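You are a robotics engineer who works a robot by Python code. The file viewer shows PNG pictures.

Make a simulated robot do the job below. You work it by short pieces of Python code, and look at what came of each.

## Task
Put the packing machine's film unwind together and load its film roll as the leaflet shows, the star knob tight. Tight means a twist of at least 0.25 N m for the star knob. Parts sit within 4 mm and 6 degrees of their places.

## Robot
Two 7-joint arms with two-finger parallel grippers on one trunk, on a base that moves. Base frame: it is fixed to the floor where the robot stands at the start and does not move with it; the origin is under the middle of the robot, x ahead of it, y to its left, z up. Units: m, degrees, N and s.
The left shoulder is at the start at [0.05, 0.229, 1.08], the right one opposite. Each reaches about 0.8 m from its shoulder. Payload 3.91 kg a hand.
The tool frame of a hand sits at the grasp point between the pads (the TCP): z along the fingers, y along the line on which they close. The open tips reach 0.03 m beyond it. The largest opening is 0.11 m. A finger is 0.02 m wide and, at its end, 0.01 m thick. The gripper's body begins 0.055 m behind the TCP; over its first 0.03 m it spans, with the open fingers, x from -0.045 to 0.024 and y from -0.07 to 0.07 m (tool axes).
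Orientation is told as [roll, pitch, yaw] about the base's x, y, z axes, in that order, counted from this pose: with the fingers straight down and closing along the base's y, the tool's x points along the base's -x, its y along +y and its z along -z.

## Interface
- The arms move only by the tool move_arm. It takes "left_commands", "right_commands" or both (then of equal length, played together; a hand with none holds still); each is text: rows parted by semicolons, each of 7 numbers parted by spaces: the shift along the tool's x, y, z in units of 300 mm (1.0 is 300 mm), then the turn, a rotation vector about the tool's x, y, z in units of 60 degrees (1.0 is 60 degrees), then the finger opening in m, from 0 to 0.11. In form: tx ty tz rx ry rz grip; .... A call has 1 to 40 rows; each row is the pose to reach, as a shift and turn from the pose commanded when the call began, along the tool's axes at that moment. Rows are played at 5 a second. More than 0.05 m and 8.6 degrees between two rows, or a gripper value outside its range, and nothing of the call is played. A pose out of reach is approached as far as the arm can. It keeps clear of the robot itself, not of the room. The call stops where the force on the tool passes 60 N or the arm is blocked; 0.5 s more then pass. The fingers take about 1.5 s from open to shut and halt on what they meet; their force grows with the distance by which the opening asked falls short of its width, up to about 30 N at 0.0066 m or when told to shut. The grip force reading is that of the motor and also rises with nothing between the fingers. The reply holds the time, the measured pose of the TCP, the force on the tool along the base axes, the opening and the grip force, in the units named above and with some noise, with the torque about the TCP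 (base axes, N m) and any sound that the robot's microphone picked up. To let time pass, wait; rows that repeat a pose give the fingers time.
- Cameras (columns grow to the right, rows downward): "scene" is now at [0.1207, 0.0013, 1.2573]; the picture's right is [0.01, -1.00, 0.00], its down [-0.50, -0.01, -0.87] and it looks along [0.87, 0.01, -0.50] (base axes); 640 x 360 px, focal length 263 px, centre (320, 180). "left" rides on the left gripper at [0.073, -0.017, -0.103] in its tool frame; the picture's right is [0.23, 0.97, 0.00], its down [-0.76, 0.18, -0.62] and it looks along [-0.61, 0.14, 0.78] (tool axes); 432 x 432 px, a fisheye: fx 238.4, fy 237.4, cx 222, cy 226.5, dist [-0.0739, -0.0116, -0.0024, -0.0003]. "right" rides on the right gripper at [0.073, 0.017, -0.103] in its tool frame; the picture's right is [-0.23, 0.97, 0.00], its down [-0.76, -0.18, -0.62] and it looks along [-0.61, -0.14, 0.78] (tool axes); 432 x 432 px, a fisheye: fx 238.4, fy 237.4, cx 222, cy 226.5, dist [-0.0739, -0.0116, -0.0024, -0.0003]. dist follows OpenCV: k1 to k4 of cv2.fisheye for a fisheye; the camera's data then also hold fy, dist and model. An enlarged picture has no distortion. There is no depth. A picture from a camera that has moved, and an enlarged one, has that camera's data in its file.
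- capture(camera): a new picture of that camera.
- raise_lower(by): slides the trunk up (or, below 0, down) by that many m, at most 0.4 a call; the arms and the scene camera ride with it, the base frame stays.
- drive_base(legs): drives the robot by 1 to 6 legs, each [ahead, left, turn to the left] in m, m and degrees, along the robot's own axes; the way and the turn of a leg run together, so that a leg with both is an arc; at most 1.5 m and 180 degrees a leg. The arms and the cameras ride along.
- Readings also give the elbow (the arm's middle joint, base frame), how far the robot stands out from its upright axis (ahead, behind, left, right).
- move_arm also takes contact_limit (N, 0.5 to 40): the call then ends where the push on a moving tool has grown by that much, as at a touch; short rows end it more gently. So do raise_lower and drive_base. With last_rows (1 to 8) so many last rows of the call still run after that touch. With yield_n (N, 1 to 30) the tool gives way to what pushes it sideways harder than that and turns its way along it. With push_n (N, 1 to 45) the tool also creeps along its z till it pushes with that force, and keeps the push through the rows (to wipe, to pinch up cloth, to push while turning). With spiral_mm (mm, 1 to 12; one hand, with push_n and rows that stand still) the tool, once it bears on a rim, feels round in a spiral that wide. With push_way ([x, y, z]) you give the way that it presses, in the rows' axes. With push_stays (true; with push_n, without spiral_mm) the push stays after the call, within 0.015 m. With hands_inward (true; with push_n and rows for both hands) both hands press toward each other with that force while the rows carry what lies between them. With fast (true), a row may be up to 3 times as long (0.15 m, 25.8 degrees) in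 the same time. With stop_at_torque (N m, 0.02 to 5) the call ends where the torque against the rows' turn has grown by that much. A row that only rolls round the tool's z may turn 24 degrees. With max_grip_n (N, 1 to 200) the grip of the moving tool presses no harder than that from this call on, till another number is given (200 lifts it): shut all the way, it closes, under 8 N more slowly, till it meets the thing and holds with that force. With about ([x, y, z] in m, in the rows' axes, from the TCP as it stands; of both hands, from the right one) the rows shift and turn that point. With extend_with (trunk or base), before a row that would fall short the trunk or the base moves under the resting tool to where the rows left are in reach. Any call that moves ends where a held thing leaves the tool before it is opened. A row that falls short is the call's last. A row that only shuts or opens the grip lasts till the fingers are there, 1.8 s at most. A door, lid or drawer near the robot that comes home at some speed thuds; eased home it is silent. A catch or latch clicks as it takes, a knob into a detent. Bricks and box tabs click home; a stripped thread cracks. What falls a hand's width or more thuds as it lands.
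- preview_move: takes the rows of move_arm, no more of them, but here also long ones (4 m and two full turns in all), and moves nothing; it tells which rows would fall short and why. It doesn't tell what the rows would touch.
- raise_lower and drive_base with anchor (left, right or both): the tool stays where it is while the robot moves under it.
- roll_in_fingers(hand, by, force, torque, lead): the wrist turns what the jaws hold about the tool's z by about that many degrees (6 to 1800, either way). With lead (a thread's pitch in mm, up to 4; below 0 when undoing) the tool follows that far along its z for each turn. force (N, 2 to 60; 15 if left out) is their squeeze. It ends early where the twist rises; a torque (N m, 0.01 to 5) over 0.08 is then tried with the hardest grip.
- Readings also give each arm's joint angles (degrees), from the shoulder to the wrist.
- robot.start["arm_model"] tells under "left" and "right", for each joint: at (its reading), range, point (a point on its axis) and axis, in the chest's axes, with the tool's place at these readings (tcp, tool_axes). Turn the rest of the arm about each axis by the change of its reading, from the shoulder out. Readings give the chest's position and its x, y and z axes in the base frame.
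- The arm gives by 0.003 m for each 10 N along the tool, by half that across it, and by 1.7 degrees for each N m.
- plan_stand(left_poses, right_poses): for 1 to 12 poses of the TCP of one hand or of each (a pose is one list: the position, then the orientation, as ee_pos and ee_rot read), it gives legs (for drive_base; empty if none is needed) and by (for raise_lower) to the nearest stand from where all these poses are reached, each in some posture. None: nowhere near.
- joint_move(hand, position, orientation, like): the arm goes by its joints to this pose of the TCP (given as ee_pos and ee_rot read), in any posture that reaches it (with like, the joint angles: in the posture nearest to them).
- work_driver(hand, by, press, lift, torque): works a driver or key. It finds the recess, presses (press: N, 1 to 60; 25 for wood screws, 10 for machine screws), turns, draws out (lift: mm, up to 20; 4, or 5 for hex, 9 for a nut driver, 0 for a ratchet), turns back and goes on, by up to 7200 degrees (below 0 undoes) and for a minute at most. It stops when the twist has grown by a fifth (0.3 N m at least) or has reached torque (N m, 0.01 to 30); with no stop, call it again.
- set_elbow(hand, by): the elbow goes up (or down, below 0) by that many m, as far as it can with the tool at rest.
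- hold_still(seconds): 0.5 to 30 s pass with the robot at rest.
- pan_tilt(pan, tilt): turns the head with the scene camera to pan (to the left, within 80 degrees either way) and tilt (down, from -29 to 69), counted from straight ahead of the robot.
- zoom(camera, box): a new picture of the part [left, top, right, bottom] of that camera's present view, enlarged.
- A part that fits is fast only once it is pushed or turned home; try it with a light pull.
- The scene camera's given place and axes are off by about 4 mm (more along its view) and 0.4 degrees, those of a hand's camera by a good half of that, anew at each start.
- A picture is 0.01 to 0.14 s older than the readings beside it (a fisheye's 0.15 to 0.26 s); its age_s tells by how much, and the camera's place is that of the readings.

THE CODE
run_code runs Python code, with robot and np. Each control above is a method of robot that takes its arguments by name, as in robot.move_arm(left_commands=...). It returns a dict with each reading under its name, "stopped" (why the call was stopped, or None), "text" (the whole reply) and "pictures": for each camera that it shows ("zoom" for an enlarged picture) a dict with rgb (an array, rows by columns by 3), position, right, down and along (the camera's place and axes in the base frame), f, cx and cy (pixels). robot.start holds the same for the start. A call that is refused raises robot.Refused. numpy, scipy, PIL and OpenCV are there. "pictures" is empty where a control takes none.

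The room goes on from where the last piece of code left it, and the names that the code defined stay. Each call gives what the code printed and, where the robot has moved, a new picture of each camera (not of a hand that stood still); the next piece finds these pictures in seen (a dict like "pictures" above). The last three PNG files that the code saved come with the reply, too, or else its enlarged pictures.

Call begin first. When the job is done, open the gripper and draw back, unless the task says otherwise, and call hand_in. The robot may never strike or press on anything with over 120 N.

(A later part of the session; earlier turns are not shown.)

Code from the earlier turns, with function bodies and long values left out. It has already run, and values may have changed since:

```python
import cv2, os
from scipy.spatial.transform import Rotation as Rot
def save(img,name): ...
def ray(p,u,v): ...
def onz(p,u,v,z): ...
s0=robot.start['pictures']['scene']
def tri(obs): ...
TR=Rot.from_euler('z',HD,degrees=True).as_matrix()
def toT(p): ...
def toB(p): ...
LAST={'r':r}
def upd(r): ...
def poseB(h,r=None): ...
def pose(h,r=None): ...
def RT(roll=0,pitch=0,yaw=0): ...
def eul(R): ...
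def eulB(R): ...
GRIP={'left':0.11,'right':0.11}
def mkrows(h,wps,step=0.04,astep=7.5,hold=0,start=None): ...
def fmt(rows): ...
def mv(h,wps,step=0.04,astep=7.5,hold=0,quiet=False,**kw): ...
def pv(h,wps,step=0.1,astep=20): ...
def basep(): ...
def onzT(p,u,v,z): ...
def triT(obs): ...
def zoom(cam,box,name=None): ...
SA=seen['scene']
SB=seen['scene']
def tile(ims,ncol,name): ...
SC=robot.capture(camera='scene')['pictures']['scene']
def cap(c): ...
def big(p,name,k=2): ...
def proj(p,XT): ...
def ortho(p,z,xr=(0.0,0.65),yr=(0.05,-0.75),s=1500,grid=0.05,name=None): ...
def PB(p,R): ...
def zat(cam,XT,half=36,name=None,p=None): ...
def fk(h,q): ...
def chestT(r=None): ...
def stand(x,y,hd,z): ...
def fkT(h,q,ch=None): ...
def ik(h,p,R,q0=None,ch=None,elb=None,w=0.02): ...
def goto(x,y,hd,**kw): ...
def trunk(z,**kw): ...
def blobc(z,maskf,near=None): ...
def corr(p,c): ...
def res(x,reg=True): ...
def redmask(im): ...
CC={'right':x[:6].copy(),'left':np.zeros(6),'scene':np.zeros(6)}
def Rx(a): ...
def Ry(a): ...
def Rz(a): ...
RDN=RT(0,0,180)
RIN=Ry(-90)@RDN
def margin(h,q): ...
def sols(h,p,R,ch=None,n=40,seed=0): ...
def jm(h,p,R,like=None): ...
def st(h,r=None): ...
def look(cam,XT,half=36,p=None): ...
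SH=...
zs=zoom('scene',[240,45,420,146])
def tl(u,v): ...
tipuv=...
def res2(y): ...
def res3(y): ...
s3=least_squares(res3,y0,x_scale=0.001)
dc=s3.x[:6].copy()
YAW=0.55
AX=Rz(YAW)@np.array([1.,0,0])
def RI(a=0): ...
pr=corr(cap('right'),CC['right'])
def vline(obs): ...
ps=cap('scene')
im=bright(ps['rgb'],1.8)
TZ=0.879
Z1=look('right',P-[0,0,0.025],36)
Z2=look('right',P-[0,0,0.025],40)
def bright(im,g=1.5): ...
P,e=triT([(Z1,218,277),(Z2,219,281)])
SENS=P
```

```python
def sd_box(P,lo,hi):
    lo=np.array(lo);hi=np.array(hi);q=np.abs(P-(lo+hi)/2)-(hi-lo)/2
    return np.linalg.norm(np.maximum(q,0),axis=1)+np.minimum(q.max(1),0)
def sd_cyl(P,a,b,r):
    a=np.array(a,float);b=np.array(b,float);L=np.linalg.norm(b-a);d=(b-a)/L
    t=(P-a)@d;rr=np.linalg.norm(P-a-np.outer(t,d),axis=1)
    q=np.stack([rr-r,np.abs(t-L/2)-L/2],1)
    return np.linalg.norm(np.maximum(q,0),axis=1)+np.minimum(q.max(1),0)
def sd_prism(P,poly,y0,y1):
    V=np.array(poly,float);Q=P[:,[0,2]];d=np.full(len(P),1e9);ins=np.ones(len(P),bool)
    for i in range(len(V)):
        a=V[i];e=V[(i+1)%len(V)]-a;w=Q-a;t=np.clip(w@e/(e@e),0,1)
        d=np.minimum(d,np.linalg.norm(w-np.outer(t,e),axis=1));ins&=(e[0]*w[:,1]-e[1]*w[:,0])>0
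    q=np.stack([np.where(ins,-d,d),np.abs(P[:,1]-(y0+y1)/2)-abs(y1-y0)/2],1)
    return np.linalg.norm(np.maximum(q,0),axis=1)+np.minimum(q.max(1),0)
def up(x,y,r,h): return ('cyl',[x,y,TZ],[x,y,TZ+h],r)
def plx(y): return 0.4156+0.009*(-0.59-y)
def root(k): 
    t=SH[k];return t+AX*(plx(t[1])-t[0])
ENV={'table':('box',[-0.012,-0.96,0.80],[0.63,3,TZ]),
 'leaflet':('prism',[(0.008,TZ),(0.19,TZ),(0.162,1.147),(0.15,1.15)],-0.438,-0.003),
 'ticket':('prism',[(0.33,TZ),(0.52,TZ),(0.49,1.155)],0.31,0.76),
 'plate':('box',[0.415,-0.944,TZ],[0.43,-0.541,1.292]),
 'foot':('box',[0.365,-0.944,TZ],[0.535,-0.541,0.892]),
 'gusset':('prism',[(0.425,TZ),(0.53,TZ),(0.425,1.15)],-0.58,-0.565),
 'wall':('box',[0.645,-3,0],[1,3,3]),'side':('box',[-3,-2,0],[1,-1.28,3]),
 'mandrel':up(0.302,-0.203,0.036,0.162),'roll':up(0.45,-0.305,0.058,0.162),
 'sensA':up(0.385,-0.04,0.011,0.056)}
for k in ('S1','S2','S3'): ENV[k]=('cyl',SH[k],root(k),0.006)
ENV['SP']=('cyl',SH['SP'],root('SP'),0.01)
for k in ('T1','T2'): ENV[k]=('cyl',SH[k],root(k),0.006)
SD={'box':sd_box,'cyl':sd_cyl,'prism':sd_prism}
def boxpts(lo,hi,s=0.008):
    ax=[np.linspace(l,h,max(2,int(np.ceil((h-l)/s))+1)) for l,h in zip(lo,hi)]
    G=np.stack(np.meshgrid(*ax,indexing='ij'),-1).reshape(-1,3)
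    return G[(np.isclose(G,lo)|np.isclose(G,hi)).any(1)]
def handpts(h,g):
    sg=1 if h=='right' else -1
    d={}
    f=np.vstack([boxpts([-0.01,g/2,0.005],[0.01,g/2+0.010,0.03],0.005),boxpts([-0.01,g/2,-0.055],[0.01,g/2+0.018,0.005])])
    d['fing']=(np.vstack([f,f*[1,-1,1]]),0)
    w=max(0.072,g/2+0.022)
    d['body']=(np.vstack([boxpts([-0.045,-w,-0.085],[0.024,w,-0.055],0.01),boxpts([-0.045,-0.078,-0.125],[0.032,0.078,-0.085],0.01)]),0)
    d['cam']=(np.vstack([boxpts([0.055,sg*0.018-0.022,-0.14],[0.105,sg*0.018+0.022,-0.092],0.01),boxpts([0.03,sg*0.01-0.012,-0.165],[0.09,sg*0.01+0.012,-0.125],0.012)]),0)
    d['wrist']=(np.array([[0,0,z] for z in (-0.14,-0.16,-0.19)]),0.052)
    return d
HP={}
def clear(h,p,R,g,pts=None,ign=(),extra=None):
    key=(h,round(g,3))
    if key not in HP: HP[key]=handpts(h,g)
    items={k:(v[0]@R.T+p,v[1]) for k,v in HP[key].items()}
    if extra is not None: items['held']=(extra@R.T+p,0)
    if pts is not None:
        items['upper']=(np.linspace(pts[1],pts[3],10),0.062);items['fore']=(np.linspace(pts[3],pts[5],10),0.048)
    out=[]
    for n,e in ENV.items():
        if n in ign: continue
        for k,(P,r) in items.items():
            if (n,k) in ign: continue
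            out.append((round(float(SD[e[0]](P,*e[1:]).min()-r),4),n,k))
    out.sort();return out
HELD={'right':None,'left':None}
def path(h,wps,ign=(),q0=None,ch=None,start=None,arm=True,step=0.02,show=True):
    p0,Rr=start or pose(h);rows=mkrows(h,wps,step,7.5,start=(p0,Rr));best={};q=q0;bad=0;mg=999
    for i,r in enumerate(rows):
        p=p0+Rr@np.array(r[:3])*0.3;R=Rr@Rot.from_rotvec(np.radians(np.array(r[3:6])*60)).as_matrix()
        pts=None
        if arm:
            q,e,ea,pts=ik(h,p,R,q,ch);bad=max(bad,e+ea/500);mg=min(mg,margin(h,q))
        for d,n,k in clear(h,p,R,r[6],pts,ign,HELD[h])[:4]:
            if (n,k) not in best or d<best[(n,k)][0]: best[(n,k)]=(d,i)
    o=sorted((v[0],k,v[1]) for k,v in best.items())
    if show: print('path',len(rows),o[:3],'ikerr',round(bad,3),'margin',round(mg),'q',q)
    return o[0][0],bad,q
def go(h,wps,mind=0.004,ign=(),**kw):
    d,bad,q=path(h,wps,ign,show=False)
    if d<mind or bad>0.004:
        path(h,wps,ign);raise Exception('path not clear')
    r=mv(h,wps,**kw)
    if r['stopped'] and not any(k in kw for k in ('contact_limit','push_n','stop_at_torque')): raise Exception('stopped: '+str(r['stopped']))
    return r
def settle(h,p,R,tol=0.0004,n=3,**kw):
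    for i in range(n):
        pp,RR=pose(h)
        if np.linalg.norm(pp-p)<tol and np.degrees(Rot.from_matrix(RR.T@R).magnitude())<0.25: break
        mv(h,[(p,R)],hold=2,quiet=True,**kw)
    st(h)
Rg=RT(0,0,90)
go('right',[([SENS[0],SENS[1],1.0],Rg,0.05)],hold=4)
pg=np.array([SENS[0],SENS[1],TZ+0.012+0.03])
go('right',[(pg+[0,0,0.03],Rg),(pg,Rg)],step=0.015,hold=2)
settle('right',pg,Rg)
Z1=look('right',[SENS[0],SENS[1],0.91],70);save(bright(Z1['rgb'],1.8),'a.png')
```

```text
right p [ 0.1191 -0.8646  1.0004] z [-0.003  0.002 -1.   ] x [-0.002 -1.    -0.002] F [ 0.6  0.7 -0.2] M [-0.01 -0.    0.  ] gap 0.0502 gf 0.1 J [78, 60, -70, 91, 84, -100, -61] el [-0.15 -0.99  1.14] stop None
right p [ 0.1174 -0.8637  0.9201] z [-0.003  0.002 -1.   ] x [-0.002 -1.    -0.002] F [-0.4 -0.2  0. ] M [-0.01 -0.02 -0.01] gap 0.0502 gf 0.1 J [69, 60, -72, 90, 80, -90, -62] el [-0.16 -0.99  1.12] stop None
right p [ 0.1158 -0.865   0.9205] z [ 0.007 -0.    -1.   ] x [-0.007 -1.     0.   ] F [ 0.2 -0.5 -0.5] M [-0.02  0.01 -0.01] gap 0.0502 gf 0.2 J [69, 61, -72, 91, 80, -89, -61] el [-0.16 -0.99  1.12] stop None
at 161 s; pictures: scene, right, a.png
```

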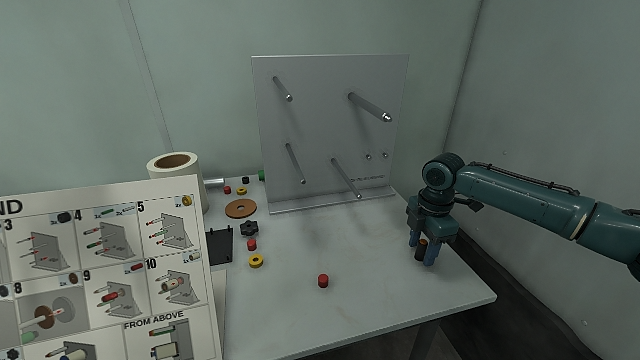

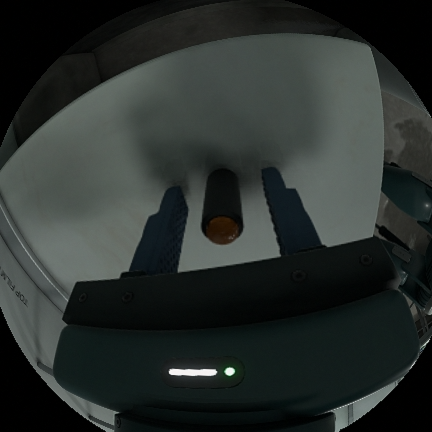

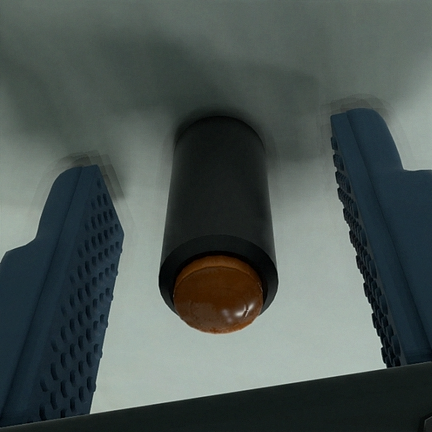

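```python
def grip(h,g,n=1,**kw):
    r=upd(robot.move_arm(**{h+'_commands':fmt([[0,0,0,0,0,0,g]]*n)},**kw));GRIP[h]=g
    if g<0.002: GRIP[h]=0.0
    st(h);return r
HOLD={}
def sethold(h,P,axis,r,L):
    """P: centre of the leading end face; axis: unit direction of insertion (table frame)"""
    p,R=pose(h);c=R.T@(np.array(P)-p);a=R.T@np.array(axis,float)
    print('raw in-hand',c,a)
    c[1]=0;a[1]=0;a/=np.linalg.norm(a)
    HOLD[h]={'c':c,'a':a,'r':r,'L':L};mkheld(h)
def mkheld(h):
    H=HOLD[h];a=H['a'];b=np.cross([0,1,0],a);b/=np.linalg.norm(b);e=np.cross(a,b)
    t=np.linspace(0,2*np.pi,20,endpoint=False)
    HELD[h]=np.vstack([H['c']-a*s+H['r']*(np.outer(np.cos(t),b)+np.outer(np.sin(t),e)) for s in np.linspace(0,H['L'],max(2,int(H['L']/0.012)+1))])
def toolcam(h,z):
    p,R=pose(h);return lambda Q: proj(z,np.asarray(Q)@R.T+p)
def showheld(h,half=60,extra=None,gain=1.8,at=None,rb=None):
    H=HOLD[h];p,R=pose(h)
    z=look(h,p+R@(H['c']-H['a']*min(H['L']/2,0.02)) if at is None else at,half)
    im=bright(z['rgb'],gain);a=H['a'];b=np.cross([0,1,0],a);e=np.cross(a,b)
    t=np.linspace(0,2*np.pi,40,endpoint=False)
    for s in (0,H['L']):
        for u,v in toolcam(h,z)(H['c']-a*s+H['r']*(np.outer(np.cos(t),b)+np.outer(np.sin(t),e))):
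            if abs(u)<2000 and abs(v)<2000: cv2.circle(im,(int(round(u)),int(round(v))),1,(0,255,0),-1)
    if extra is not None:
        for u,v in proj(z,extra): cv2.circle(im,(int(round(u)),int(round(v))),1,(255,0,255),-1)
    return z,im
grip('right',0.0,max_grip_n=20)
sethold('right',[SENS[0],SENS[1],TZ],[0,0,-1],0.011,0.049)
p,R=pose('right')
mv('right',[(p+[0,0,0.05],None)],step=0.02,hold=3)
z,im=showheld('right',55);save(im,'a.png')
```

```text
right p [ 0.116  -0.8648  0.9206] z [ 0.005 -0.007 -1.   ] x [-0.007 -1.     0.007] F [0.5 0.4 0.8] M [ 0.01 -0.01  0.04] gap 0.0212 gf 17.1 J [69, 61, -72, 91, 80, -90, -61] el [-0.16 -0.99  1.12] stop None
raw in-hand [-0.0008 -0.0015  0.0416] [-0.007   0.0052  1.    ]
right p [ 0.1173 -0.8639  0.9703] z [ 0.005 -0.007 -1.   ] x [-0.007 -1.     0.007] F [-0.6  0.8 -0.8] M [ 0.02 -0.02  0.02] gap 0.0211 gf 16.8 J [74, 61, -70, 92, 82, -96, -60] el [-0.15 -1.    1.13] stop None
at 164 s; pictures: scene, right, a.png
```

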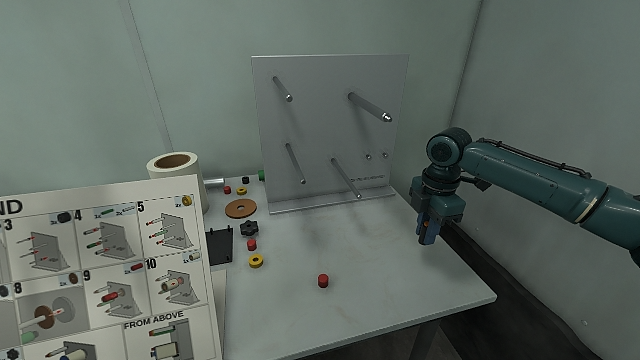

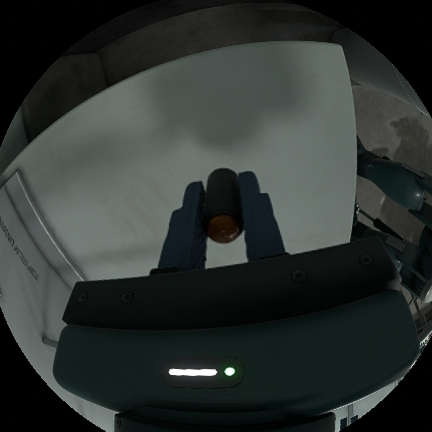

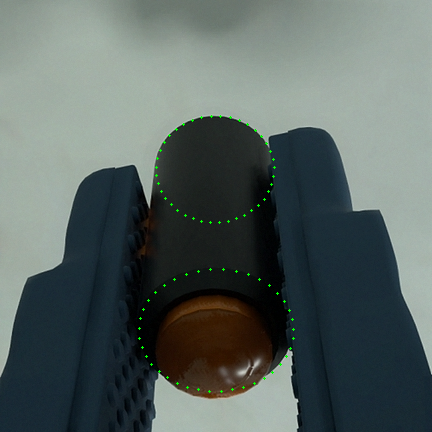

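```python
def align(a,b):
    a=np.array(a,float);b=np.array(b,float);v=np.cross(a,b);s=np.linalg.norm(v)
    if s<1e-9: return np.eye(3)
    return Rot.from_rotvec(v/s*np.arctan2(s,a@b)).as_matrix()
def heldpose(h,P,roll):
    H=HOLD[h];R=RI(roll)@align(H['a'],[0,0,1]);return np.array(P)-R@H['c'],R
def heldnow(h):
    p,R=pose(h);H=HOLD[h];return p+R@H['c'],R@H['a']
def err(h,k):
    c,a=heldnow(h);d=c-SH[k];s=d@AX;lat=d-s*AX
    print(f'  {k}: depth {s*1000:.1f} mm, to plate {(plx(c[1])-c[0])*1000:.1f}; lateral y,z',np.round(lat[1:]*1000,1),'angle y,z',np.round(np.degrees((a-AX)[1:]),2));return s,lat
def aim(h,k,s,roll,tol=0.0005,n=3,gain=0.6):
    for i in range(n):
        p,R=heldpose(h,SH[k]+AX*s,roll);pp,RR=pose(h);c,a=heldnow(h)
        d=SH[k]+AX*s-c
        if np.linalg.norm(d[1:])<tol and np.degrees(np.linalg.norm(a-AX))<0.6: break
        rv=Rot.from_matrix(RR.T@R).as_rotvec()
        R2=RR@Rot.from_rotvec(rv*gain).as_matrix()
        mv(h,[(c+d*gain-R2@HOLD[h]['c'],R2)],hold=2,quiet=True)
    err(h,k)
def ring(P,r,ax=None,n=30):
    ax=AX if ax is None else np.array(ax,float);b=np.cross(ax,[0.1,1,0.2]);b/=np.linalg.norm(b);e=np.cross(ax,b);t=np.linspace(0,2*np.pi,n,endpoint=False)
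    return np.array(P)+r*(np.outer(np.cos(t),b)+np.outer(np.sin(t),e))
p1,R1_=heldpose('right',SH['T1']-AX*0.03,90)
go('right',[([0.10,-0.87,1.01],None),([0.22,-0.865,1.012],R1_),(p1,R1_)])
go('right',[heldpose('right',SH['T1']-AX*0.006,90)],step=0.01,hold=2)
aim('right','T1',-0.006,90)
upd(robot.hold_still(seconds=0.5))
z,im=showheld('right',40,ring(SH['T1'],0.004),at=SH['T1']);
zs=look('scene',SH['T1'],30)
tile([im,bright(zs['rgb'])],2,'a.png')
```

```text
right p [ 0.1414 -0.8687  1.0109] z [ 0.505 -0.004 -0.863] x [-0.007 -1.     0.   ] F [-0.5  0.2 -0.5] M [-0.03 -0.03 -0.03] gap 0.0002 gf 0.1 J [69, 73, -64, 109, 68, -72, -54] el [-0.21 -1.02  1.14] stop stopped in row 8 (right hand): the held thing left the tool; the commanded pose is now the measured one
    ['heard: thud', 'stopped in row 8 (right hand): the held thing left the tool; the commanded pose is now the measured one']
Traceback (most recent call last):
  File "code33", line 26, in <module>
    go('right',[([0.10,-0.87,1.01],None),([0.22,-0.865,1.012],R1_),(p1,R1_)])
    ~~^^^^^^^^^^^^^^^^^^^^^^^^^^^^^^^^^^^^^^^^^^^^^^^^^^^^^^^^^^^^^^^^^^^^^^^
  File "code31", line 81, in go
    if r['stopped'] and not any(k in kw for k in ('contact_limit','push_n','stop_at_torque')): raise Exception('stopped: '+str(r['stopped']))
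                                                                                               ^^^^^^^^^^^^^^^^^^^^^^^^^^^^^^^^^^^^^^^^^^^^^^
Exception: stopped: stopped in row 8 (right hand): the held thing left the tool; the commanded pose is now the measured one
at 166 s; pictures: scene, right
```

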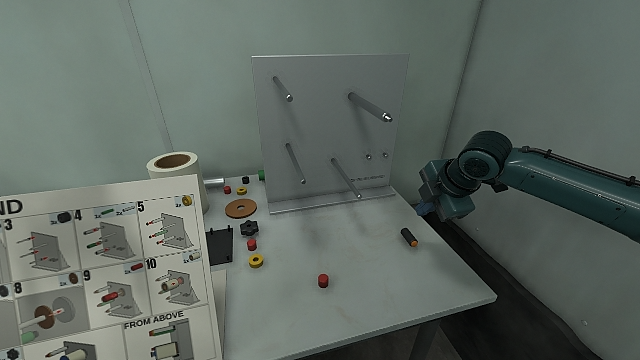

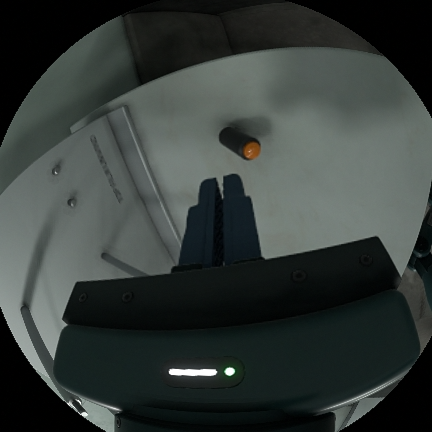

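```python
HELD['right']=None;GRIP['right']=0.0
a1=look('scene',[0.17,-0.86,0.89],30)
upd(robot.hold_still(seconds=2))
a2=look('scene',[0.17,-0.86,0.89],30)
go('right',[([0.13,-0.85,1.02],RT(0,0,90),0.06)],hold=4);upd(robot.hold_still(seconds=0.6))
Z1=look('right',[0.17,-0.86,0.89],50)
tile([bright(a1['rgb']),bright(a2['rgb']),bright(Z1['rgb'],1.8)],2,'a.png')
```

```text
right p [ 0.1299 -0.8508  1.0211] z [ 0.003  0.    -1.   ] x [ 0.002 -1.     0.   ] F [-0.6 -0.1  0.3] M [ 0.   -0.01  0.  ] gap 0.06 gf 0.1 J [78, 57, -65, 89, 83, -104, -60] el [-0.13 -0.98  1.14] stop None
at 171 s; pictures: scene, right, a.png
```

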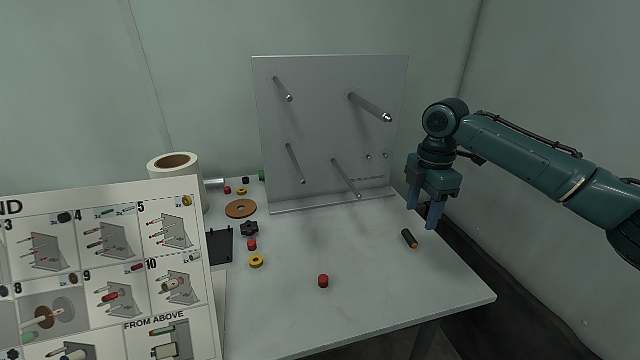

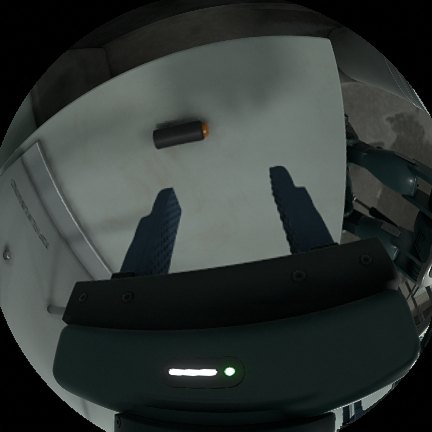

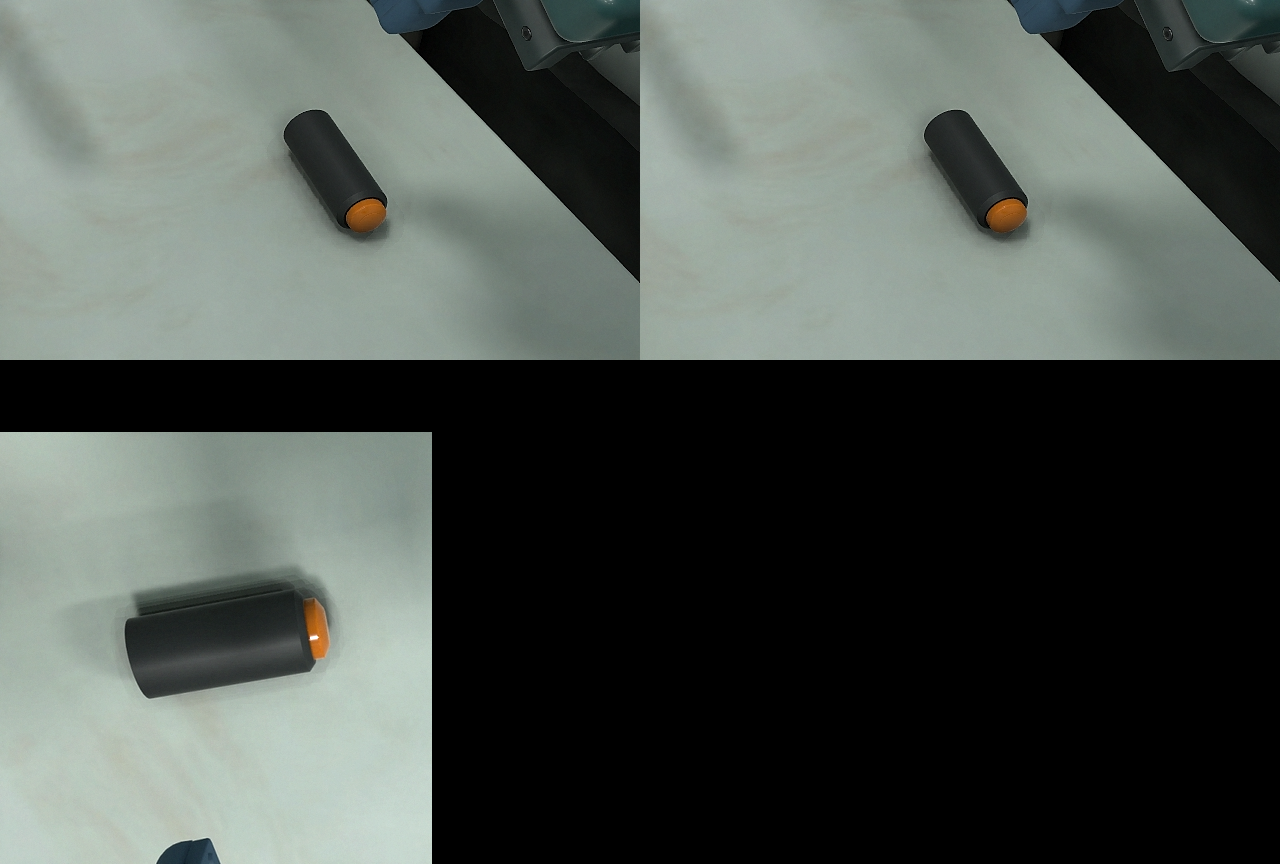

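```python
def midray(p,uv1,uv2,z):
    o,d1=ray(p,*uv1);_,d2=ray(p,*uv2);d=d1+d2;return toT(o+d*(z-o[2])/d[2])
A_=midray(Z1,(127,187),(150,266),TZ+0.011);B_=midray(Z1,(296,158),(311,240),TZ+0.011)
ax=(A_-B_);print(A_,B_,np.linalg.norm(ax));ax/=np.linalg.norm(ax);yw=np.degrees(np.arctan2(ax[1],ax[0]));print(yw)
# leaning grip, camera on the near (robot) side vs. far side
for nm,Rg in (('cam up',Rz(yw)@Ry(-40)@RDN),('cam down',Rz(yw)@Ry(-40)@RT())):
    G=A_-ax*0.034
    pg=G-Rg[:,2]*0.022
    pg[2]+=0.003
    q,e,ea,pts=ik('right',pg,Rg);print(nm,pg,q,e,clear('right',pg,Rg,0.04,pts)[:4])
```

```text
[ 0.1965 -0.8736  0.89  ] [ 0.1475 -0.8701  0.89  ] 0.04907157601570741
-4.098548217403372
cam up [ 0.1484 -0.8702  0.9099] [  64.6   73.3  -82.1  109.6   43.9  -50.  -122.9] 0.0 [(0.0014, 'table', 'fing'), (0.0441, 'table', 'body'), (0.0861, 'table', 'wrist'), (0.0974, 'S3', 'body')]
cam down [ 0.1484 -0.8702  0.9099] [ 36.8  69.1 -48.4 109.6  42.6 -57.   47.9] 0.0 [(0.0014, 'table', 'fing'), (0.0338, 'table', 'cam'), (0.0576, 'table', 'body'), (0.0817, 'S3', 'body')]
at 171 s; pictures: none, as the robot has not moved
```

```python
Rg=Rz(yw)@Ry(-40)@RDN
pg=A_-ax*0.032-Rg[:,2]*0.022+[0,0,0.004]
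go('right',[([0.09,-0.87,1.0],Rz(yw)@Ry(-20)@RT(0,0,135),0.045),(pg-Rg[:,2]*0.04,Rg)],hold=2)
go('right',[(pg,Rg)],step=0.01,hold=2,mind=0.001)
upd(robot.hold_still(seconds=0.5))
Z1=look('right',A_-ax*0.025,55);im=bright(Z1['rgb'],1.8)
for u,v in proj(Z1,np.vstack([ring(A_,0.011,ax),ring(B_,0.011,ax)])): cv2.circle(im,(int(u),int(v)),1,(0,255,0),-1)
save(im,'a.png')
```

```text
right p [ 0.1237 -0.8699  0.9383] z [ 0.638 -0.048 -0.768] x [ 0.766 -0.055  0.64 ] F [-0.4  0.9 -0.6] M [ 0.    0.   -0.02] gap 0.0453 gf 0.1 J [59, 78, -72, 117, 46, -55, -125] el [-0.24 -1.03  1.13] stop None
right p [ 0.1524 -0.8695  0.912 ] z [ 0.638 -0.047 -0.768] x [ 0.766 -0.056  0.64 ] F [-0.2  0.4 -0.5] M [ 0.04  0.03 -0.03] gap 0.0453 gf 0.0 J [58, 72, -74, 108, 44, -52, -125] el [-0.22 -1.02  1.12] stop None
at 176 s; pictures: scene, right, a.png
```

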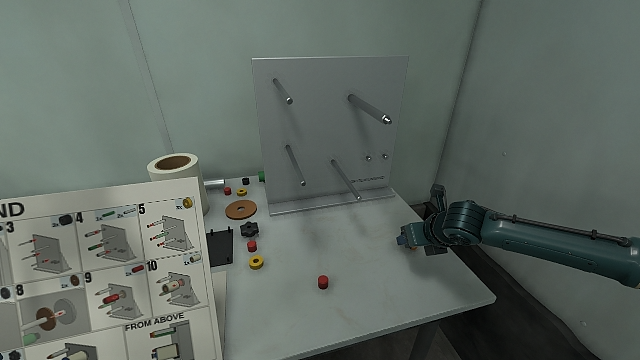

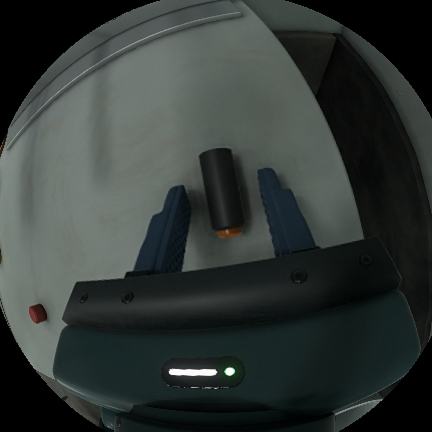

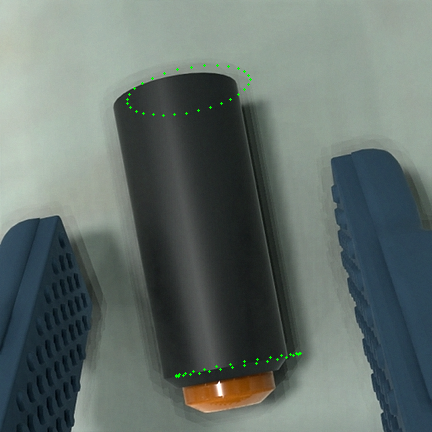

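```python
grip('right',0.0,max_grip_n=200)
sethold('right',A_-ax*0.001,ax,0.011,0.049)
p,R=pose('right')
mv('right',[(p+[0,0,0.03],None)],step=0.01,hold=3);upd(robot.hold_still(seconds=1.5))
z,im=showheld('right',55);save(im,'a.png');st('right')
```

```text
right p [ 0.1523 -0.8695  0.9119] z [ 0.638 -0.047 -0.768] x [ 0.766 -0.056  0.64 ] F [-0.6 -0.2 -0.9] M [-0.01  0.02 -0.03] gap 0.0198 gf 29.9 J [58, 72, -74, 109, 44, -52, -125] el [-0.22 -1.02  1.12] stop None
raw in-hand [0.0193 0.0009 0.0446] [ 0.7683 -0.0018  0.6401]
right p [ 0.151  -0.8689  0.9435] z [ 0.638 -0.047 -0.768] x [ 0.766 -0.056  0.64 ] F [ 1.1 -0.4 -0.2] M [ 0.02 -0.01  0.  ] gap 0.0198 gf 30.1 J [61, 73, -72, 111, 48, -55, -128] el [-0.22 -1.02  1.13] stop None
right p [ 0.151  -0.8688  0.9432] z [ 0.638 -0.047 -0.768] x [ 0.766 -0.056  0.64 ] F [-0.   0.4 -0.4] M [ 0.   -0.01 -0.02] gap 0.0198 gf 29.6 J [61, 73, -72, 111, 48, -55, -128] el [-0.22 -1.02  1.13] stop None
at 180 s; pictures: scene, right, a.png
```

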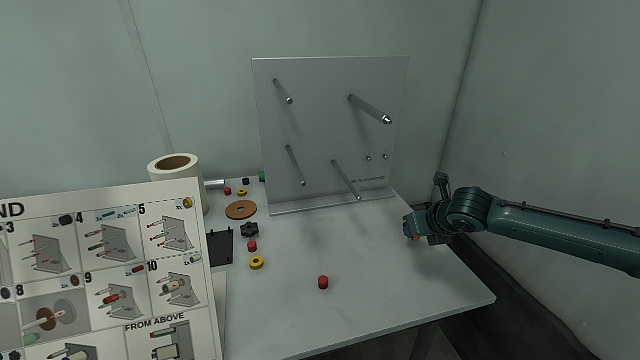

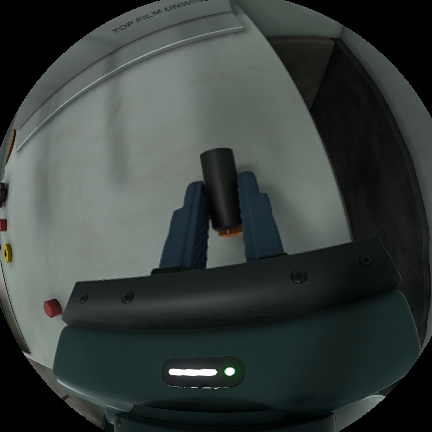

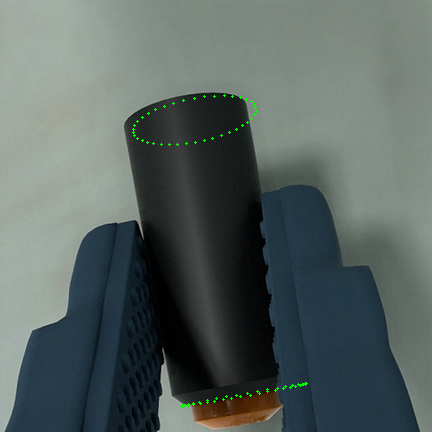

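```python
p,R=poseB('right');c=cap('right')
print(R.T@(c['position']-p),R.T@c['right'],R.T@c['down'],R.T@c['along'])
print(R.T@(robot.start['pictures']['right']['position']-p)*0)
p_,R_=poseB('right',robot.start);c_=robot.start['pictures']['right']
print(R_.T@(c_['position']-p_),R_.T@c_['right'],R_.T@c_['down'],R_.T@c_['along'])
ims=[]
pT,RT_=pose('right')
for box in ([165,130,275,240],[150,150,290,290],[190,135,262,207]):
    z=zoom('right',box);print(z['f'],z['cx'],z['cy'],R.T@(z['position']-p),R.T@z['along'])
    z=corr(z,CC['right']);im=bright(z['rgb'],2)
    g=0.0198/2
    for Q in ([0.01,g,0.03],[-0.01,g,0.03],[0.01,-g,0.03],[-0.01,-g,0.03],[0.01,g,0.0],[0.01,-g,0.0]):
        u,v=proj(z,pT+RT_@np.array(Q));cv2.circle(im,(int(u),int(v)),2,(255,0,0),-1)
    for u,v in proj(z,ring(heldnow('right')[0],0.011,heldnow('right')[1])): cv2.circle(im,(int(u),int(v)),1,(0,255,0),-1)
    ims.append(im)
tile(ims,3,'a.png')
```

```text
[ 0.0733  0.0157 -0.1021] [-0.2291  0.9734 -0.0001] [-0.7615 -0.1793 -0.6229] [-0.6063 -0.1427  0.7824]
[-0. -0. -0.]
[ 0.0722  0.0168 -0.102 ] [-0.228   0.9737  0.0007] [-0.7617 -0.1779 -0.623 ] [-0.6064 -0.1426  0.7823]
849.2 223.9 381.7 [ 0.0733  0.0157 -0.1021] [-0.6063 -0.1427  0.7824]
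676.5 222.6 237.6 [ 0.0733  0.0157 -0.1021] [-0.6063 -0.1427  0.7824]
1292.7 191.9 538.1 [ 0.0733  0.0157 -0.1021] [-0.6063 -0.1427  0.7824]
at 180 s; pictures: a.png
```

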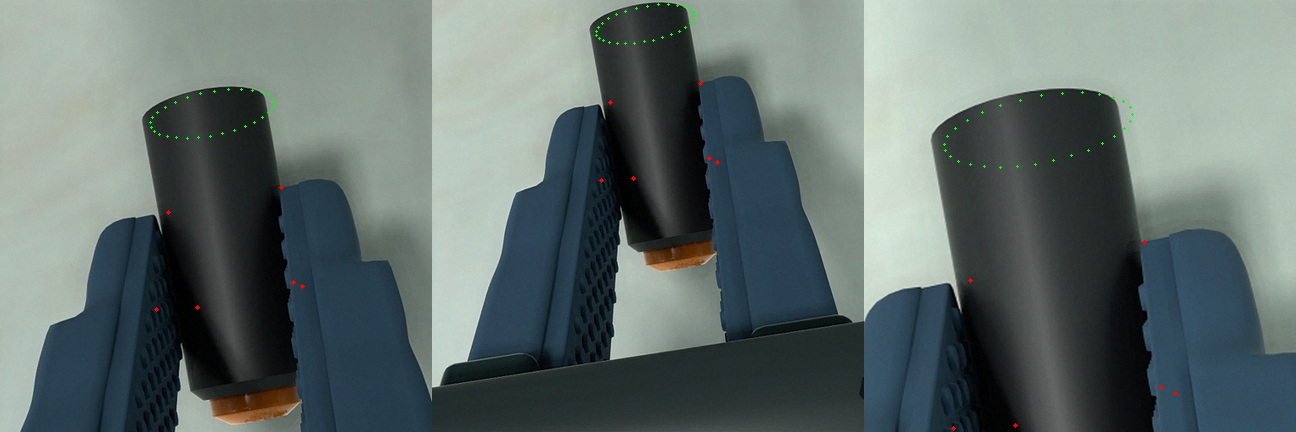

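```python
goto(-0.31,-0.50,0)
p1,R1_=heldpose('right',SH['T2']-AX*0.04,40)
p,R=pose('right')
go('right',[([p[0]-0.02,p[1],1.0],None),(p1,R1_)],step=0.025,astep=5,hold=3)
upd(robot.hold_still(seconds=0.8))
D=[]
z0=zat('right',SH['T1'],36);pc=cap('right');u,v=proj(pc,SH['T1']);box=[u-36,v-36,u+36,v+36]
cmd=np.zeros(3)
for d in [(0,0,0),(0,2,0),(0,2,0),(0,0,0),(0,-4,0),(2,0,0),(2,0,0),(-4,0,0),(0,0.5,0),(0,0.5,0),(0,0.5,0),(0,0.5,0),(0,-0.5,0),(0,-0.5,0),(0,-1,0)]:
    upd(robot.move_arm(right_commands=fmt([list(np.array(d)/300)+[0,0,0,0]]*3)));cmd+=d
    upd(robot.hold_still(seconds=0.5))
    z=zoom('right',box);D.append((cmd.copy(),poseB('right'),z))
p0,R0_=D[0][1];g0=cv2.cvtColor(D[0][2]['rgb'],cv2.COLOR_RGB2GRAY);uu,vv=proj(D[0][2],SH['T1']).astype(int)
T=g0[vv-35:vv+35,uu-35:uu+35]
for c,(p,R),z in D:
    m=cv2.matchTemplate(cv2.cvtColor(z['rgb'],cv2.COLOR_RGB2GRAY),T,cv2.TM_CCOEFF_NORMED);j=np.unravel_index(m.argmax(),m.shape)
    obs=np.array([j[1]+35-uu,j[0]+35-vv]);pc_=proj(z,SH['T1'])-proj(D[0][2],SH['T1'])
    zz=dict(z);zz['position']=p+R@(R0_.T@(D[0][2]['position']-p0));pt=proj(zz,SH['T1'])-proj(D[0][2],SH['T1'])
    print(c,'tcp',np.round(R0_.T@(p-p0)*1000,1),'cam',np.round(R0_.T@(z['position']-D[0][2]['position'])*1000,1),'obs',obs,'by cam',np.round(pc_),'by tcp',np.round(pt))
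save(bright(D[0][2]['rgb']),'a.png')
```

```text
base (array([-0.3135, -0.5015]), 0.0) None [0.546, 0.295, 0.57, 0.586]
path 12 [(0.0403, ('T2', 'held'), 11), (0.0453, ('table', 'held'), 0), (0.0488, ('table', 'fing'), 0)] ikerr 0.008 margin 2 q [  51.4   52.4  -25.9   66.3   90.1  -66.1 -170. ]
Traceback (most recent call last):
  File "code39", line 5, in <module>
    go('right',[([p[0]-0.02,p[1],1.0],None),(p1,R1_)],step=0.025,astep=5,hold=3)
    ~~^^^^^^^^^^^^^^^^^^^^^^^^^^^^^^^^^^^^^^^^^^^^^^^^^^^^^^^^^^^^^^^^^^^^^^^^^^
  File "code31", line 79, in go
    path(h,wps,ign);raise Exception('path not clear')
                    ^^^^^^^^^^^^^^^^^^^^^^^^^^^^^^^^^
Exception: path not clear
at 181 s; pictures: scene, right, left
```

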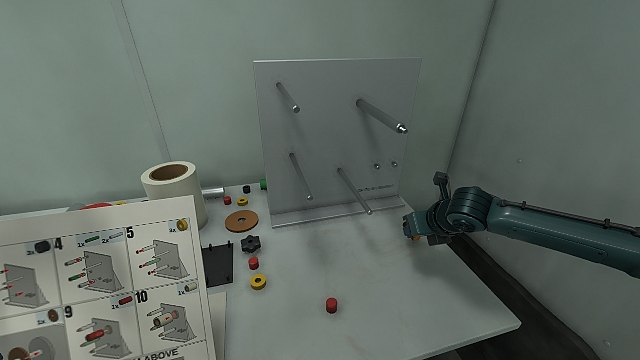

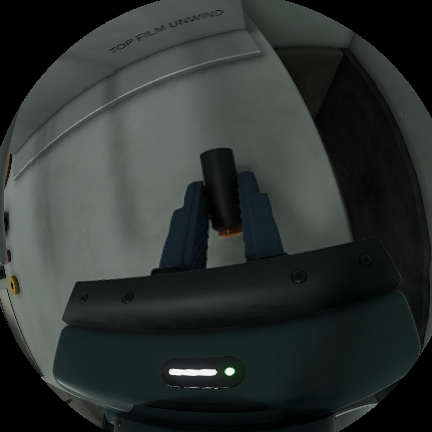

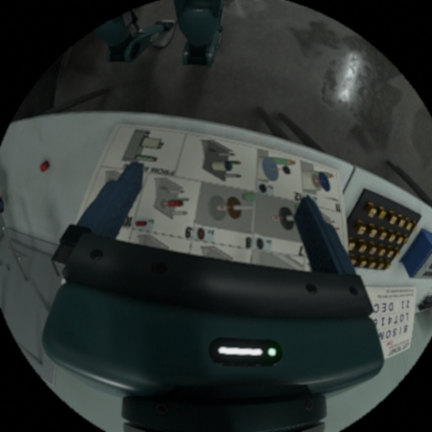

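```python
for roll in (-10,0,10,20,30):
    p1,R1_=heldpose('right',SH['T2']+AX*0.018,roll)
    print(roll);path('right',[heldpose('right',SH['T2']-AX*0.06,roll),(p1,R1_)],ign=[('T2','held'),('plate','held')])
```

```text
-10
path 11 [(-0.0007, ('T2', 'fing'), 10), (0.014, ('plate', 'fing'), 10), (0.0191, ('plate', 'cam'), 10)] ikerr 0 margin 8 q [  79.1   47.2  -69.8   65.7   58.1  -62.  -164.1]
0
path 11 [(-0.0007, ('T2', 'fing'), 10), (0.014, ('plate', 'fing'), 10), (0.0189, ('plate', 'cam'), 10)] ikerr 0 margin 4 q [  78.5   48.1  -67.3   62.1   68.5  -59.6 -167.6]
10
path 11 [(-0.0007, ('T2', 'fing'), 10), (0.014, ('plate', 'fing'), 10), (0.0189, ('plate', 'cam'), 10)] ikerr 0.002 margin 2 q [  86.6   50.4  -83.    58.3   89.3  -51.7 -170. ]
20
path 11 [(-0.0007, ('T2', 'fing'), 10), (0.014, ('plate', 'fing'), 10), (0.0224, ('plate', 'cam'), 10)] ikerr 0.01 margin 2 q [  78.8   50.6  -68.9   56.8   90.   -54.3 -170. ]
30
path 11 [(-0.0007, ('T2', 'fing'), 10), (0.014, ('plate', 'fing'), 10), (0.0385, ('T1', 'held'), 9)] ikerr 0.018 margin 2 q [  71.1   49.2  -53.8   54.8   90.   -57.6 -170. ]
at 181 s; pictures: none, as the robot has not moved
```

```python
_clear=clear
def clear(h,p,R,g,pts=None,ign=(),extra=None):
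    if g<0.002: g=LAST['r'][h+'_finger_gap']
    return _clear(h,p,R,g,pts,ign,extra)
ROLL=-12
p1,R1_=heldpose('right',SH['T2']-AX*0.04,ROLL)
p,R=pose('right')
go('right',[([p[0]+0.02,p[1],1.0],None),(p1,R1_)],step=0.025,astep=5,hold=3)
upd(robot.hold_still(seconds=0.8))
D=[]
pc=cap('right');u,v=proj(pc,SH['T1']);box=[u-36,v-36,u+36,v+36]
cmd=np.zeros(3)
for d in [(0,0,0),(0,2,0),(0,2,0),(0,0,0),(0,-4,0),(2,0,0),(2,0,0),(-4,0,0),(0,0.5,0),(0,0.5,0),(0,0.5,0),(0,0.5,0),(0,-0.5,0),(0,-0.5,0),(0,-1,0)]:
    upd(robot.move_arm(right_commands=fmt([list(np.array(d)/300)+[0,0,0,0]]*3)));cmd+=d
    upd(robot.hold_still(seconds=0.5))
    z=zoom('right',box);D.append((cmd.copy(),poseB('right'),z))
p0,R0_=D[0][1];g0=cv2.cvtColor(D[0][2]['rgb'],cv2.COLOR_RGB2GRAY);uu,vv=proj(D[0][2],SH['T1']).astype(int)
T=g0[vv-35:vv+35,uu-35:uu+35]
for c,(p,R),z in D:
    m=cv2.matchTemplate(cv2.cvtColor(z['rgb'],cv2.COLOR_RGB2GRAY),T,cv2.TM_CCOEFF_NORMED);j=np.unravel_index(m.argmax(),m.shape)
    obs=np.array([j[1]+35-uu,j[0]+35-vv]);pc_=proj(z,SH['T1'])-proj(D[0][2],SH['T1'])
    zz=dict(z);zz['position']=p+R@(R0_.T@(D[0][2]['position']-p0));pt=proj(zz,SH['T1'])-proj(D[0][2],SH['T1'])
    print(c,'tcp',np.round(R0_.T@(p-p0)*1000,1),'cam',np.round(R0_.T@(z['position']-D[0][2]['position'])*1000,1),'obs',obs,'by cam',np.round(pc_),'by tcp',np.round(pt))
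save(bright(D[0][2]['rgb']),'a.png')
```

```text
right p [ 0.3151 -0.9028  1.0313] z [ 0.645 -0.153 -0.749] x [0.764 0.14  0.629] F [ 0.3 -0.4  0.1] M [ 0.   -0.03  0.01] gap 0.0198 gf 30.2 J [75, 58, -69, 85, 55, -66, -156] el [-0.09 -0.98  1.14] stop None
[0. 0. 0.] tcp [0. 0. 0.] cam [0. 0. 0.] obs [0 0] by cam [0. 0.] by tcp [0. 0.]
[0. 2. 0.] tcp [ 0.6  0.1 -0.1] cam [1.6 1.5 0.8] obs [-4  8] by cam [-6. 11.] by tcp [0. 3.]
[0. 4. 0.] tcp [ 0.3  3.4 -0.6] cam [-0.3  4.4  0.5] obs [-16   6] by cam [-24.   5.] by tcp [-15.   6.]
[0. 4. 0.] tcp [ 0.3  3.4 -0.6] cam [-0.2  4.5  0.4] obs [-16   6] by cam [-24.   5.] by tcp [-15.   6.]
[0. 0. 0.] tcp [ 1.9 -0.9 -0.3] cam [ 0.3 -0.1 -0.5] obs [2 3] by cam [1. 2.] by tcp [ 9. 10.]
[2. 0. 0.] tcp [ 1.8 -0.6  0.2] cam [ 1.7 -0.4 -0.1] obs [5 8] by cam [5. 8.] by tcp [6. 8.]
[4. 0. 0.] tcp [ 5.5 -0.6  0. ] cam [ 3.7  0.2 -0.6] obs [13 25] by cam [10. 21.] by tcp [17. 31.]
[0. 0. 0.] tcp [ 0.6 -1.  -0.4] cam [ 0.5 -1.   0.7] obs [0 0] by cam [5. 3.] by tcp [7. 2.]
[0.  0.5 0. ] tcp [-0.9  1.3  0.3] cam [-0.4  1.3  0.7] obs [-4  0] by cam [-7. -1.] by tcp [-8. -3.]
[0. 1. 0.] tcp [1.3 1.4 0.6] cam [0.2 1.3 1.5] obs [-12   4] by cam [-9.  3.] by tcp [-5.  9.]
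[0.  1.5 0. ] tcp [0.7 1.  0.9] cam [0.6 2.5 1.4] obs [-9  8] by cam [-12.   8.] by tcp [-3.  6.]
[0. 2. 0.] tcp [0.7 0.9 1. ] cam [0.6 2.5 1.3] obs [-9  7] by cam [-12.   8.] by tcp [-4.  6.]
[0.  1.5 0. ] tcp [ 1.3  1.  -0.2] cam [-0.   1.6  0.5] obs [-10   1] by cam [-10.   1.] by tcp [-2.  8.]
[0. 1. 0.] tcp [ 1.4  1.  -0.3] cam [-0.   1.5  0.4] obs [-9  2] by cam [-9.  1.] by tcp [-2.  8.]
[0. 0. 0.] tcp [ 0.4 -0.3 -0.3] cam [0.7 0.7 1.7] obs [2 3] by cam [-5.  7.] by tcp [3. 2.]
at 202 s; pictures: scene, right, a.png
```

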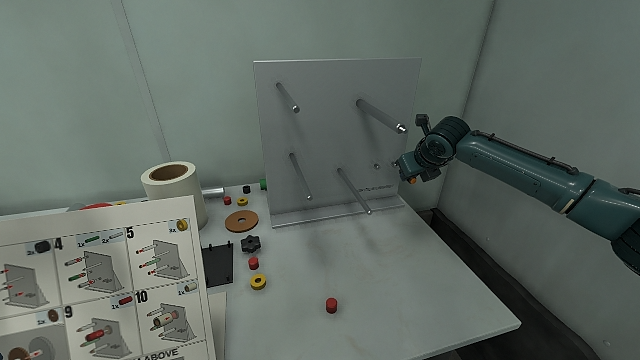

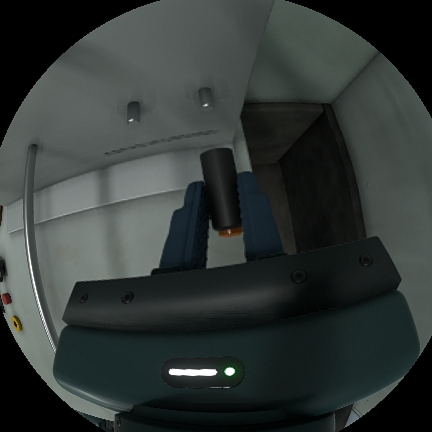

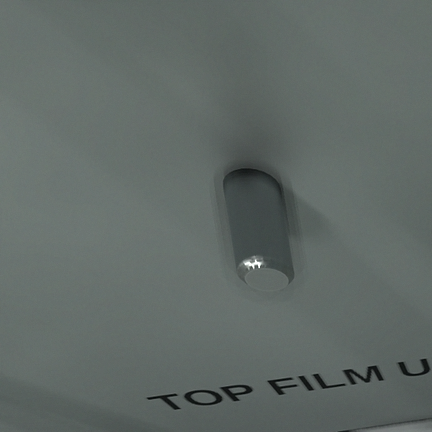

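```python
MP=np.mean([R.T@(z['position']-p) for c,(p,R),z in D],0)
MR=Rot.from_matrix([R.T@np.array([z['right'],z['down'],z['along']]).T for c,(p,R),z in D]).mean().as_matrix()
print(MP,MR.T)
c=CC['right'];MOUNT={'right':(MP+MR@c[:3],MR@Rot.from_rotvec(c[3:]).as_matrix())}
def mpose(h,r=None):
    p,R=poseB(h,r);return toT(p),TR.T@R
CMD={}
def upd(r):
    old=LAST['r'];LAST['r']=r
    for h in list(CMD):
        if np.linalg.norm(mpose(h)[0]-CMD[h][0])>0.003: del CMD[h]
    return r
def pose(h,r=None):
    p,R=mpose(h,r)
    if r is None or r is LAST['r']:
        if h in CMD: return CMD[h][0].copy(),R
    return p,R
def cpose(h): return CMD.get(h) or mpose(h)
def mv(h,wps,step=0.04,astep=7.5,hold=0,quiet=False,**kw):
    p0,Rr=cpose(h);nn=CN.get(h,1) if h in CMD else 1
    rows=mkrows(h,wps,step,astep,hold,start=(p0,Rr))
    r=upd(robot.move_arm(**{h+'_commands':fmt(rows)},**kw));GRIP[h]=rows[-1][6]
    l=rows[-1];pp=p0+Rr@np.array(l[:3])*0.3;RR=Rr@Rot.from_rotvec(np.radians(np.array(l[3:6])*60)).as_matrix()
    pm,Rm=mpose(h);CMD.pop(h,None)
    if not r['stopped'] and not any(k in kw for k in ('push_n','yield_n')) and np.linalg.norm(pm-pp)<0.003:
        if np.linalg.norm(pp-p0)>0.06: nn=min(nn,2)
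        g=max(0.2,1/(nn+1));CN[h]=nn+1
        CMD[h]=(pp+g*(pm-pp),RR@Rot.from_rotvec(0.3*Rot.from_matrix(RR.T@Rm).as_rotvec()).as_matrix())
    if not quiet or r['stopped']: st(h)
    return r
CN={}
def fixcam(cam,z):
    if cam not in MOUNT: return corr(z,CC[cam])
    p,R=pose(cam);q=dict(z);q['position']=toB(p+R@MOUNT[cam][0]);q['right'],q['down'],q['along']=(TR@R@MOUNT[cam][1]).T
    return q
def capf(cam): return fixcam(cam,cap(cam))
def look(cam,XT,half=36,p=None):
    p=p or capf(cam)
    return fixcam(cam,zat(cam,XT,half,p=p))
def aim(h,k,s,roll,n=2):
    for i in range(n):
        mv(h,[heldpose(h,SH[k]+AX*s,roll)],hold=2,quiet=True)
    upd(robot.hold_still(seconds=0.5));err(h,k)
go('right',[heldpose('right',SH['T2']-AX*0.015,ROLL)],step=0.01,hold=2)
aim('right','T2',-0.005,ROLL)
z,im=showheld('right',40,ring(SH['T2'],0.004),at=SH['T2']-AX*0.01);
zs=look('scene',SH['T2'],30);i2=bright(zs['rgb'])
for u,v in proj(zs,np.vstack([ring(SH['T1'],0.004),ring(heldnow('right')[0],0.011)])): cv2.circle(i2,(int(u),int(v)),1,(0,255,0),-1)
tile([im,i2],2,'a.png')
```

```text
[ 0.073   0.0172 -0.1031] [[-0.2279  0.9737 -0.0007]
 [-0.7612 -0.1787 -0.6234]
 [-0.6071 -0.1415  0.7819]]
right p [ 0.3409 -0.9004  1.0313] z [ 0.642 -0.156 -0.751] x [0.767 0.146 0.625] F [-0.3 -0.4  0.3] M [ 0.01 -0.01  0.  ] gap 0.0198 gf 30.1 J [76, 53, -69, 78, 54, -65, -159] el [-0.06 -0.97  1.13] stop None
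  T2: depth -4.9 mm, to plate 23.9; lateral y,z [-0.  0.] angle y,z [0.03 0.11]
at 205 s; pictures: scene, right, a.png
```

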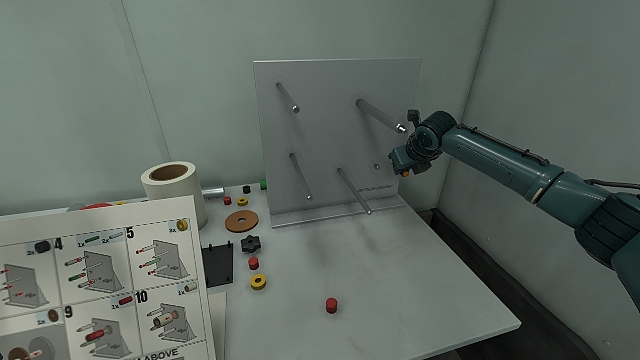

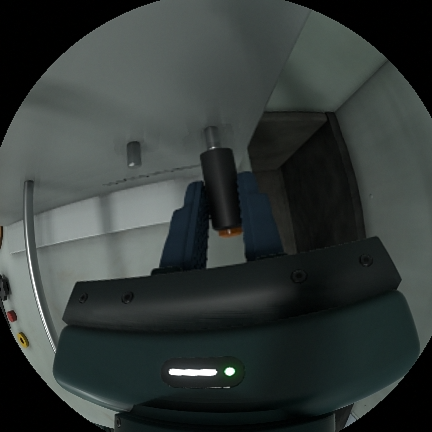

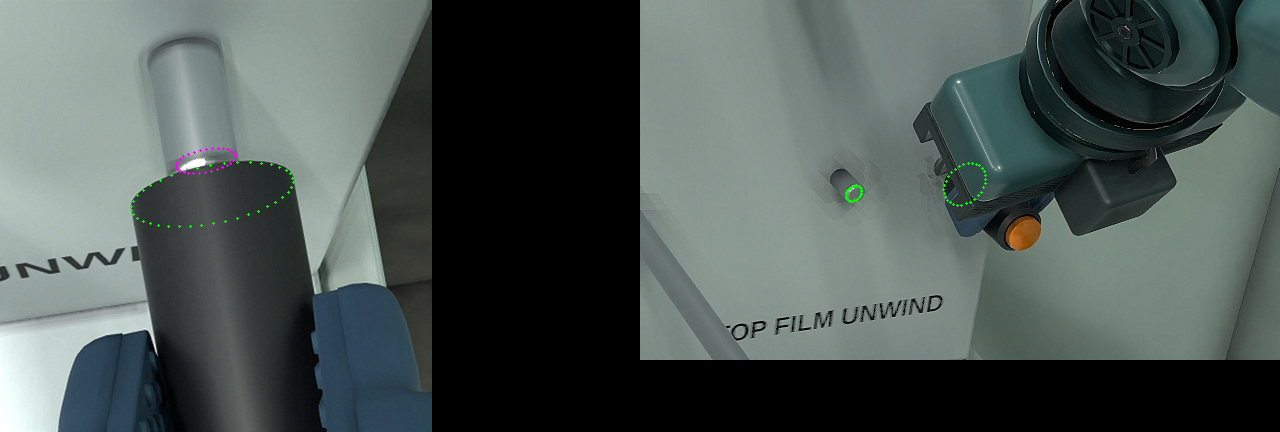

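```python
def shift(h,d,**kw):
    p,R=cpose(h);kw.setdefault('hold',2);return mv(h,[(p+np.array(d),R)],**kw)
def feed(h,dist,lim=8,step=0.003,**kw):
    p,R=cpose(h)
    if abs(dist)/step>38: step=abs(dist)/38
    return mv(h,[(p+AX*dist,R)],step=step,contact_limit=lim,**kw)
shift('right',-0.0009*pose('right')[1][:,1],quiet=True)
feed('right',0.027,8,0.002);err('right','T2')
z,im=showheld('right',50,at=SH['T2']-AX*0.0);save(im,'a.png')
```

```text
right p [ 0.3694 -0.9001  1.0315] z [ 0.637 -0.152 -0.756] x [0.771 0.136 0.623] F [-1.1  0.1 -1. ] M [-0.01  0.11 -0.04] gap 0.02 gf 30.2 J [78, 47, -68, 67, 55, -64, -164] el [-0.04 -0.94  1.14] stop stopped in row 13 (right hand): the force on the tool changed by as much as was asked; the commanded pose now lies on the row's line, as far along as the tool got
    ['heard: snap', "stopped in row 13 (right hand): the force on the tool changed by as much as was asked; the commanded pose now lies on the row's line, as far along as the tool got"]
  T2: depth 13.3 mm, to plate 5.7; lateral y,z [ 1.1 -0.5] angle y,z [-0.15 -0.31]
at 209 s; pictures: scene, right, a.png
```

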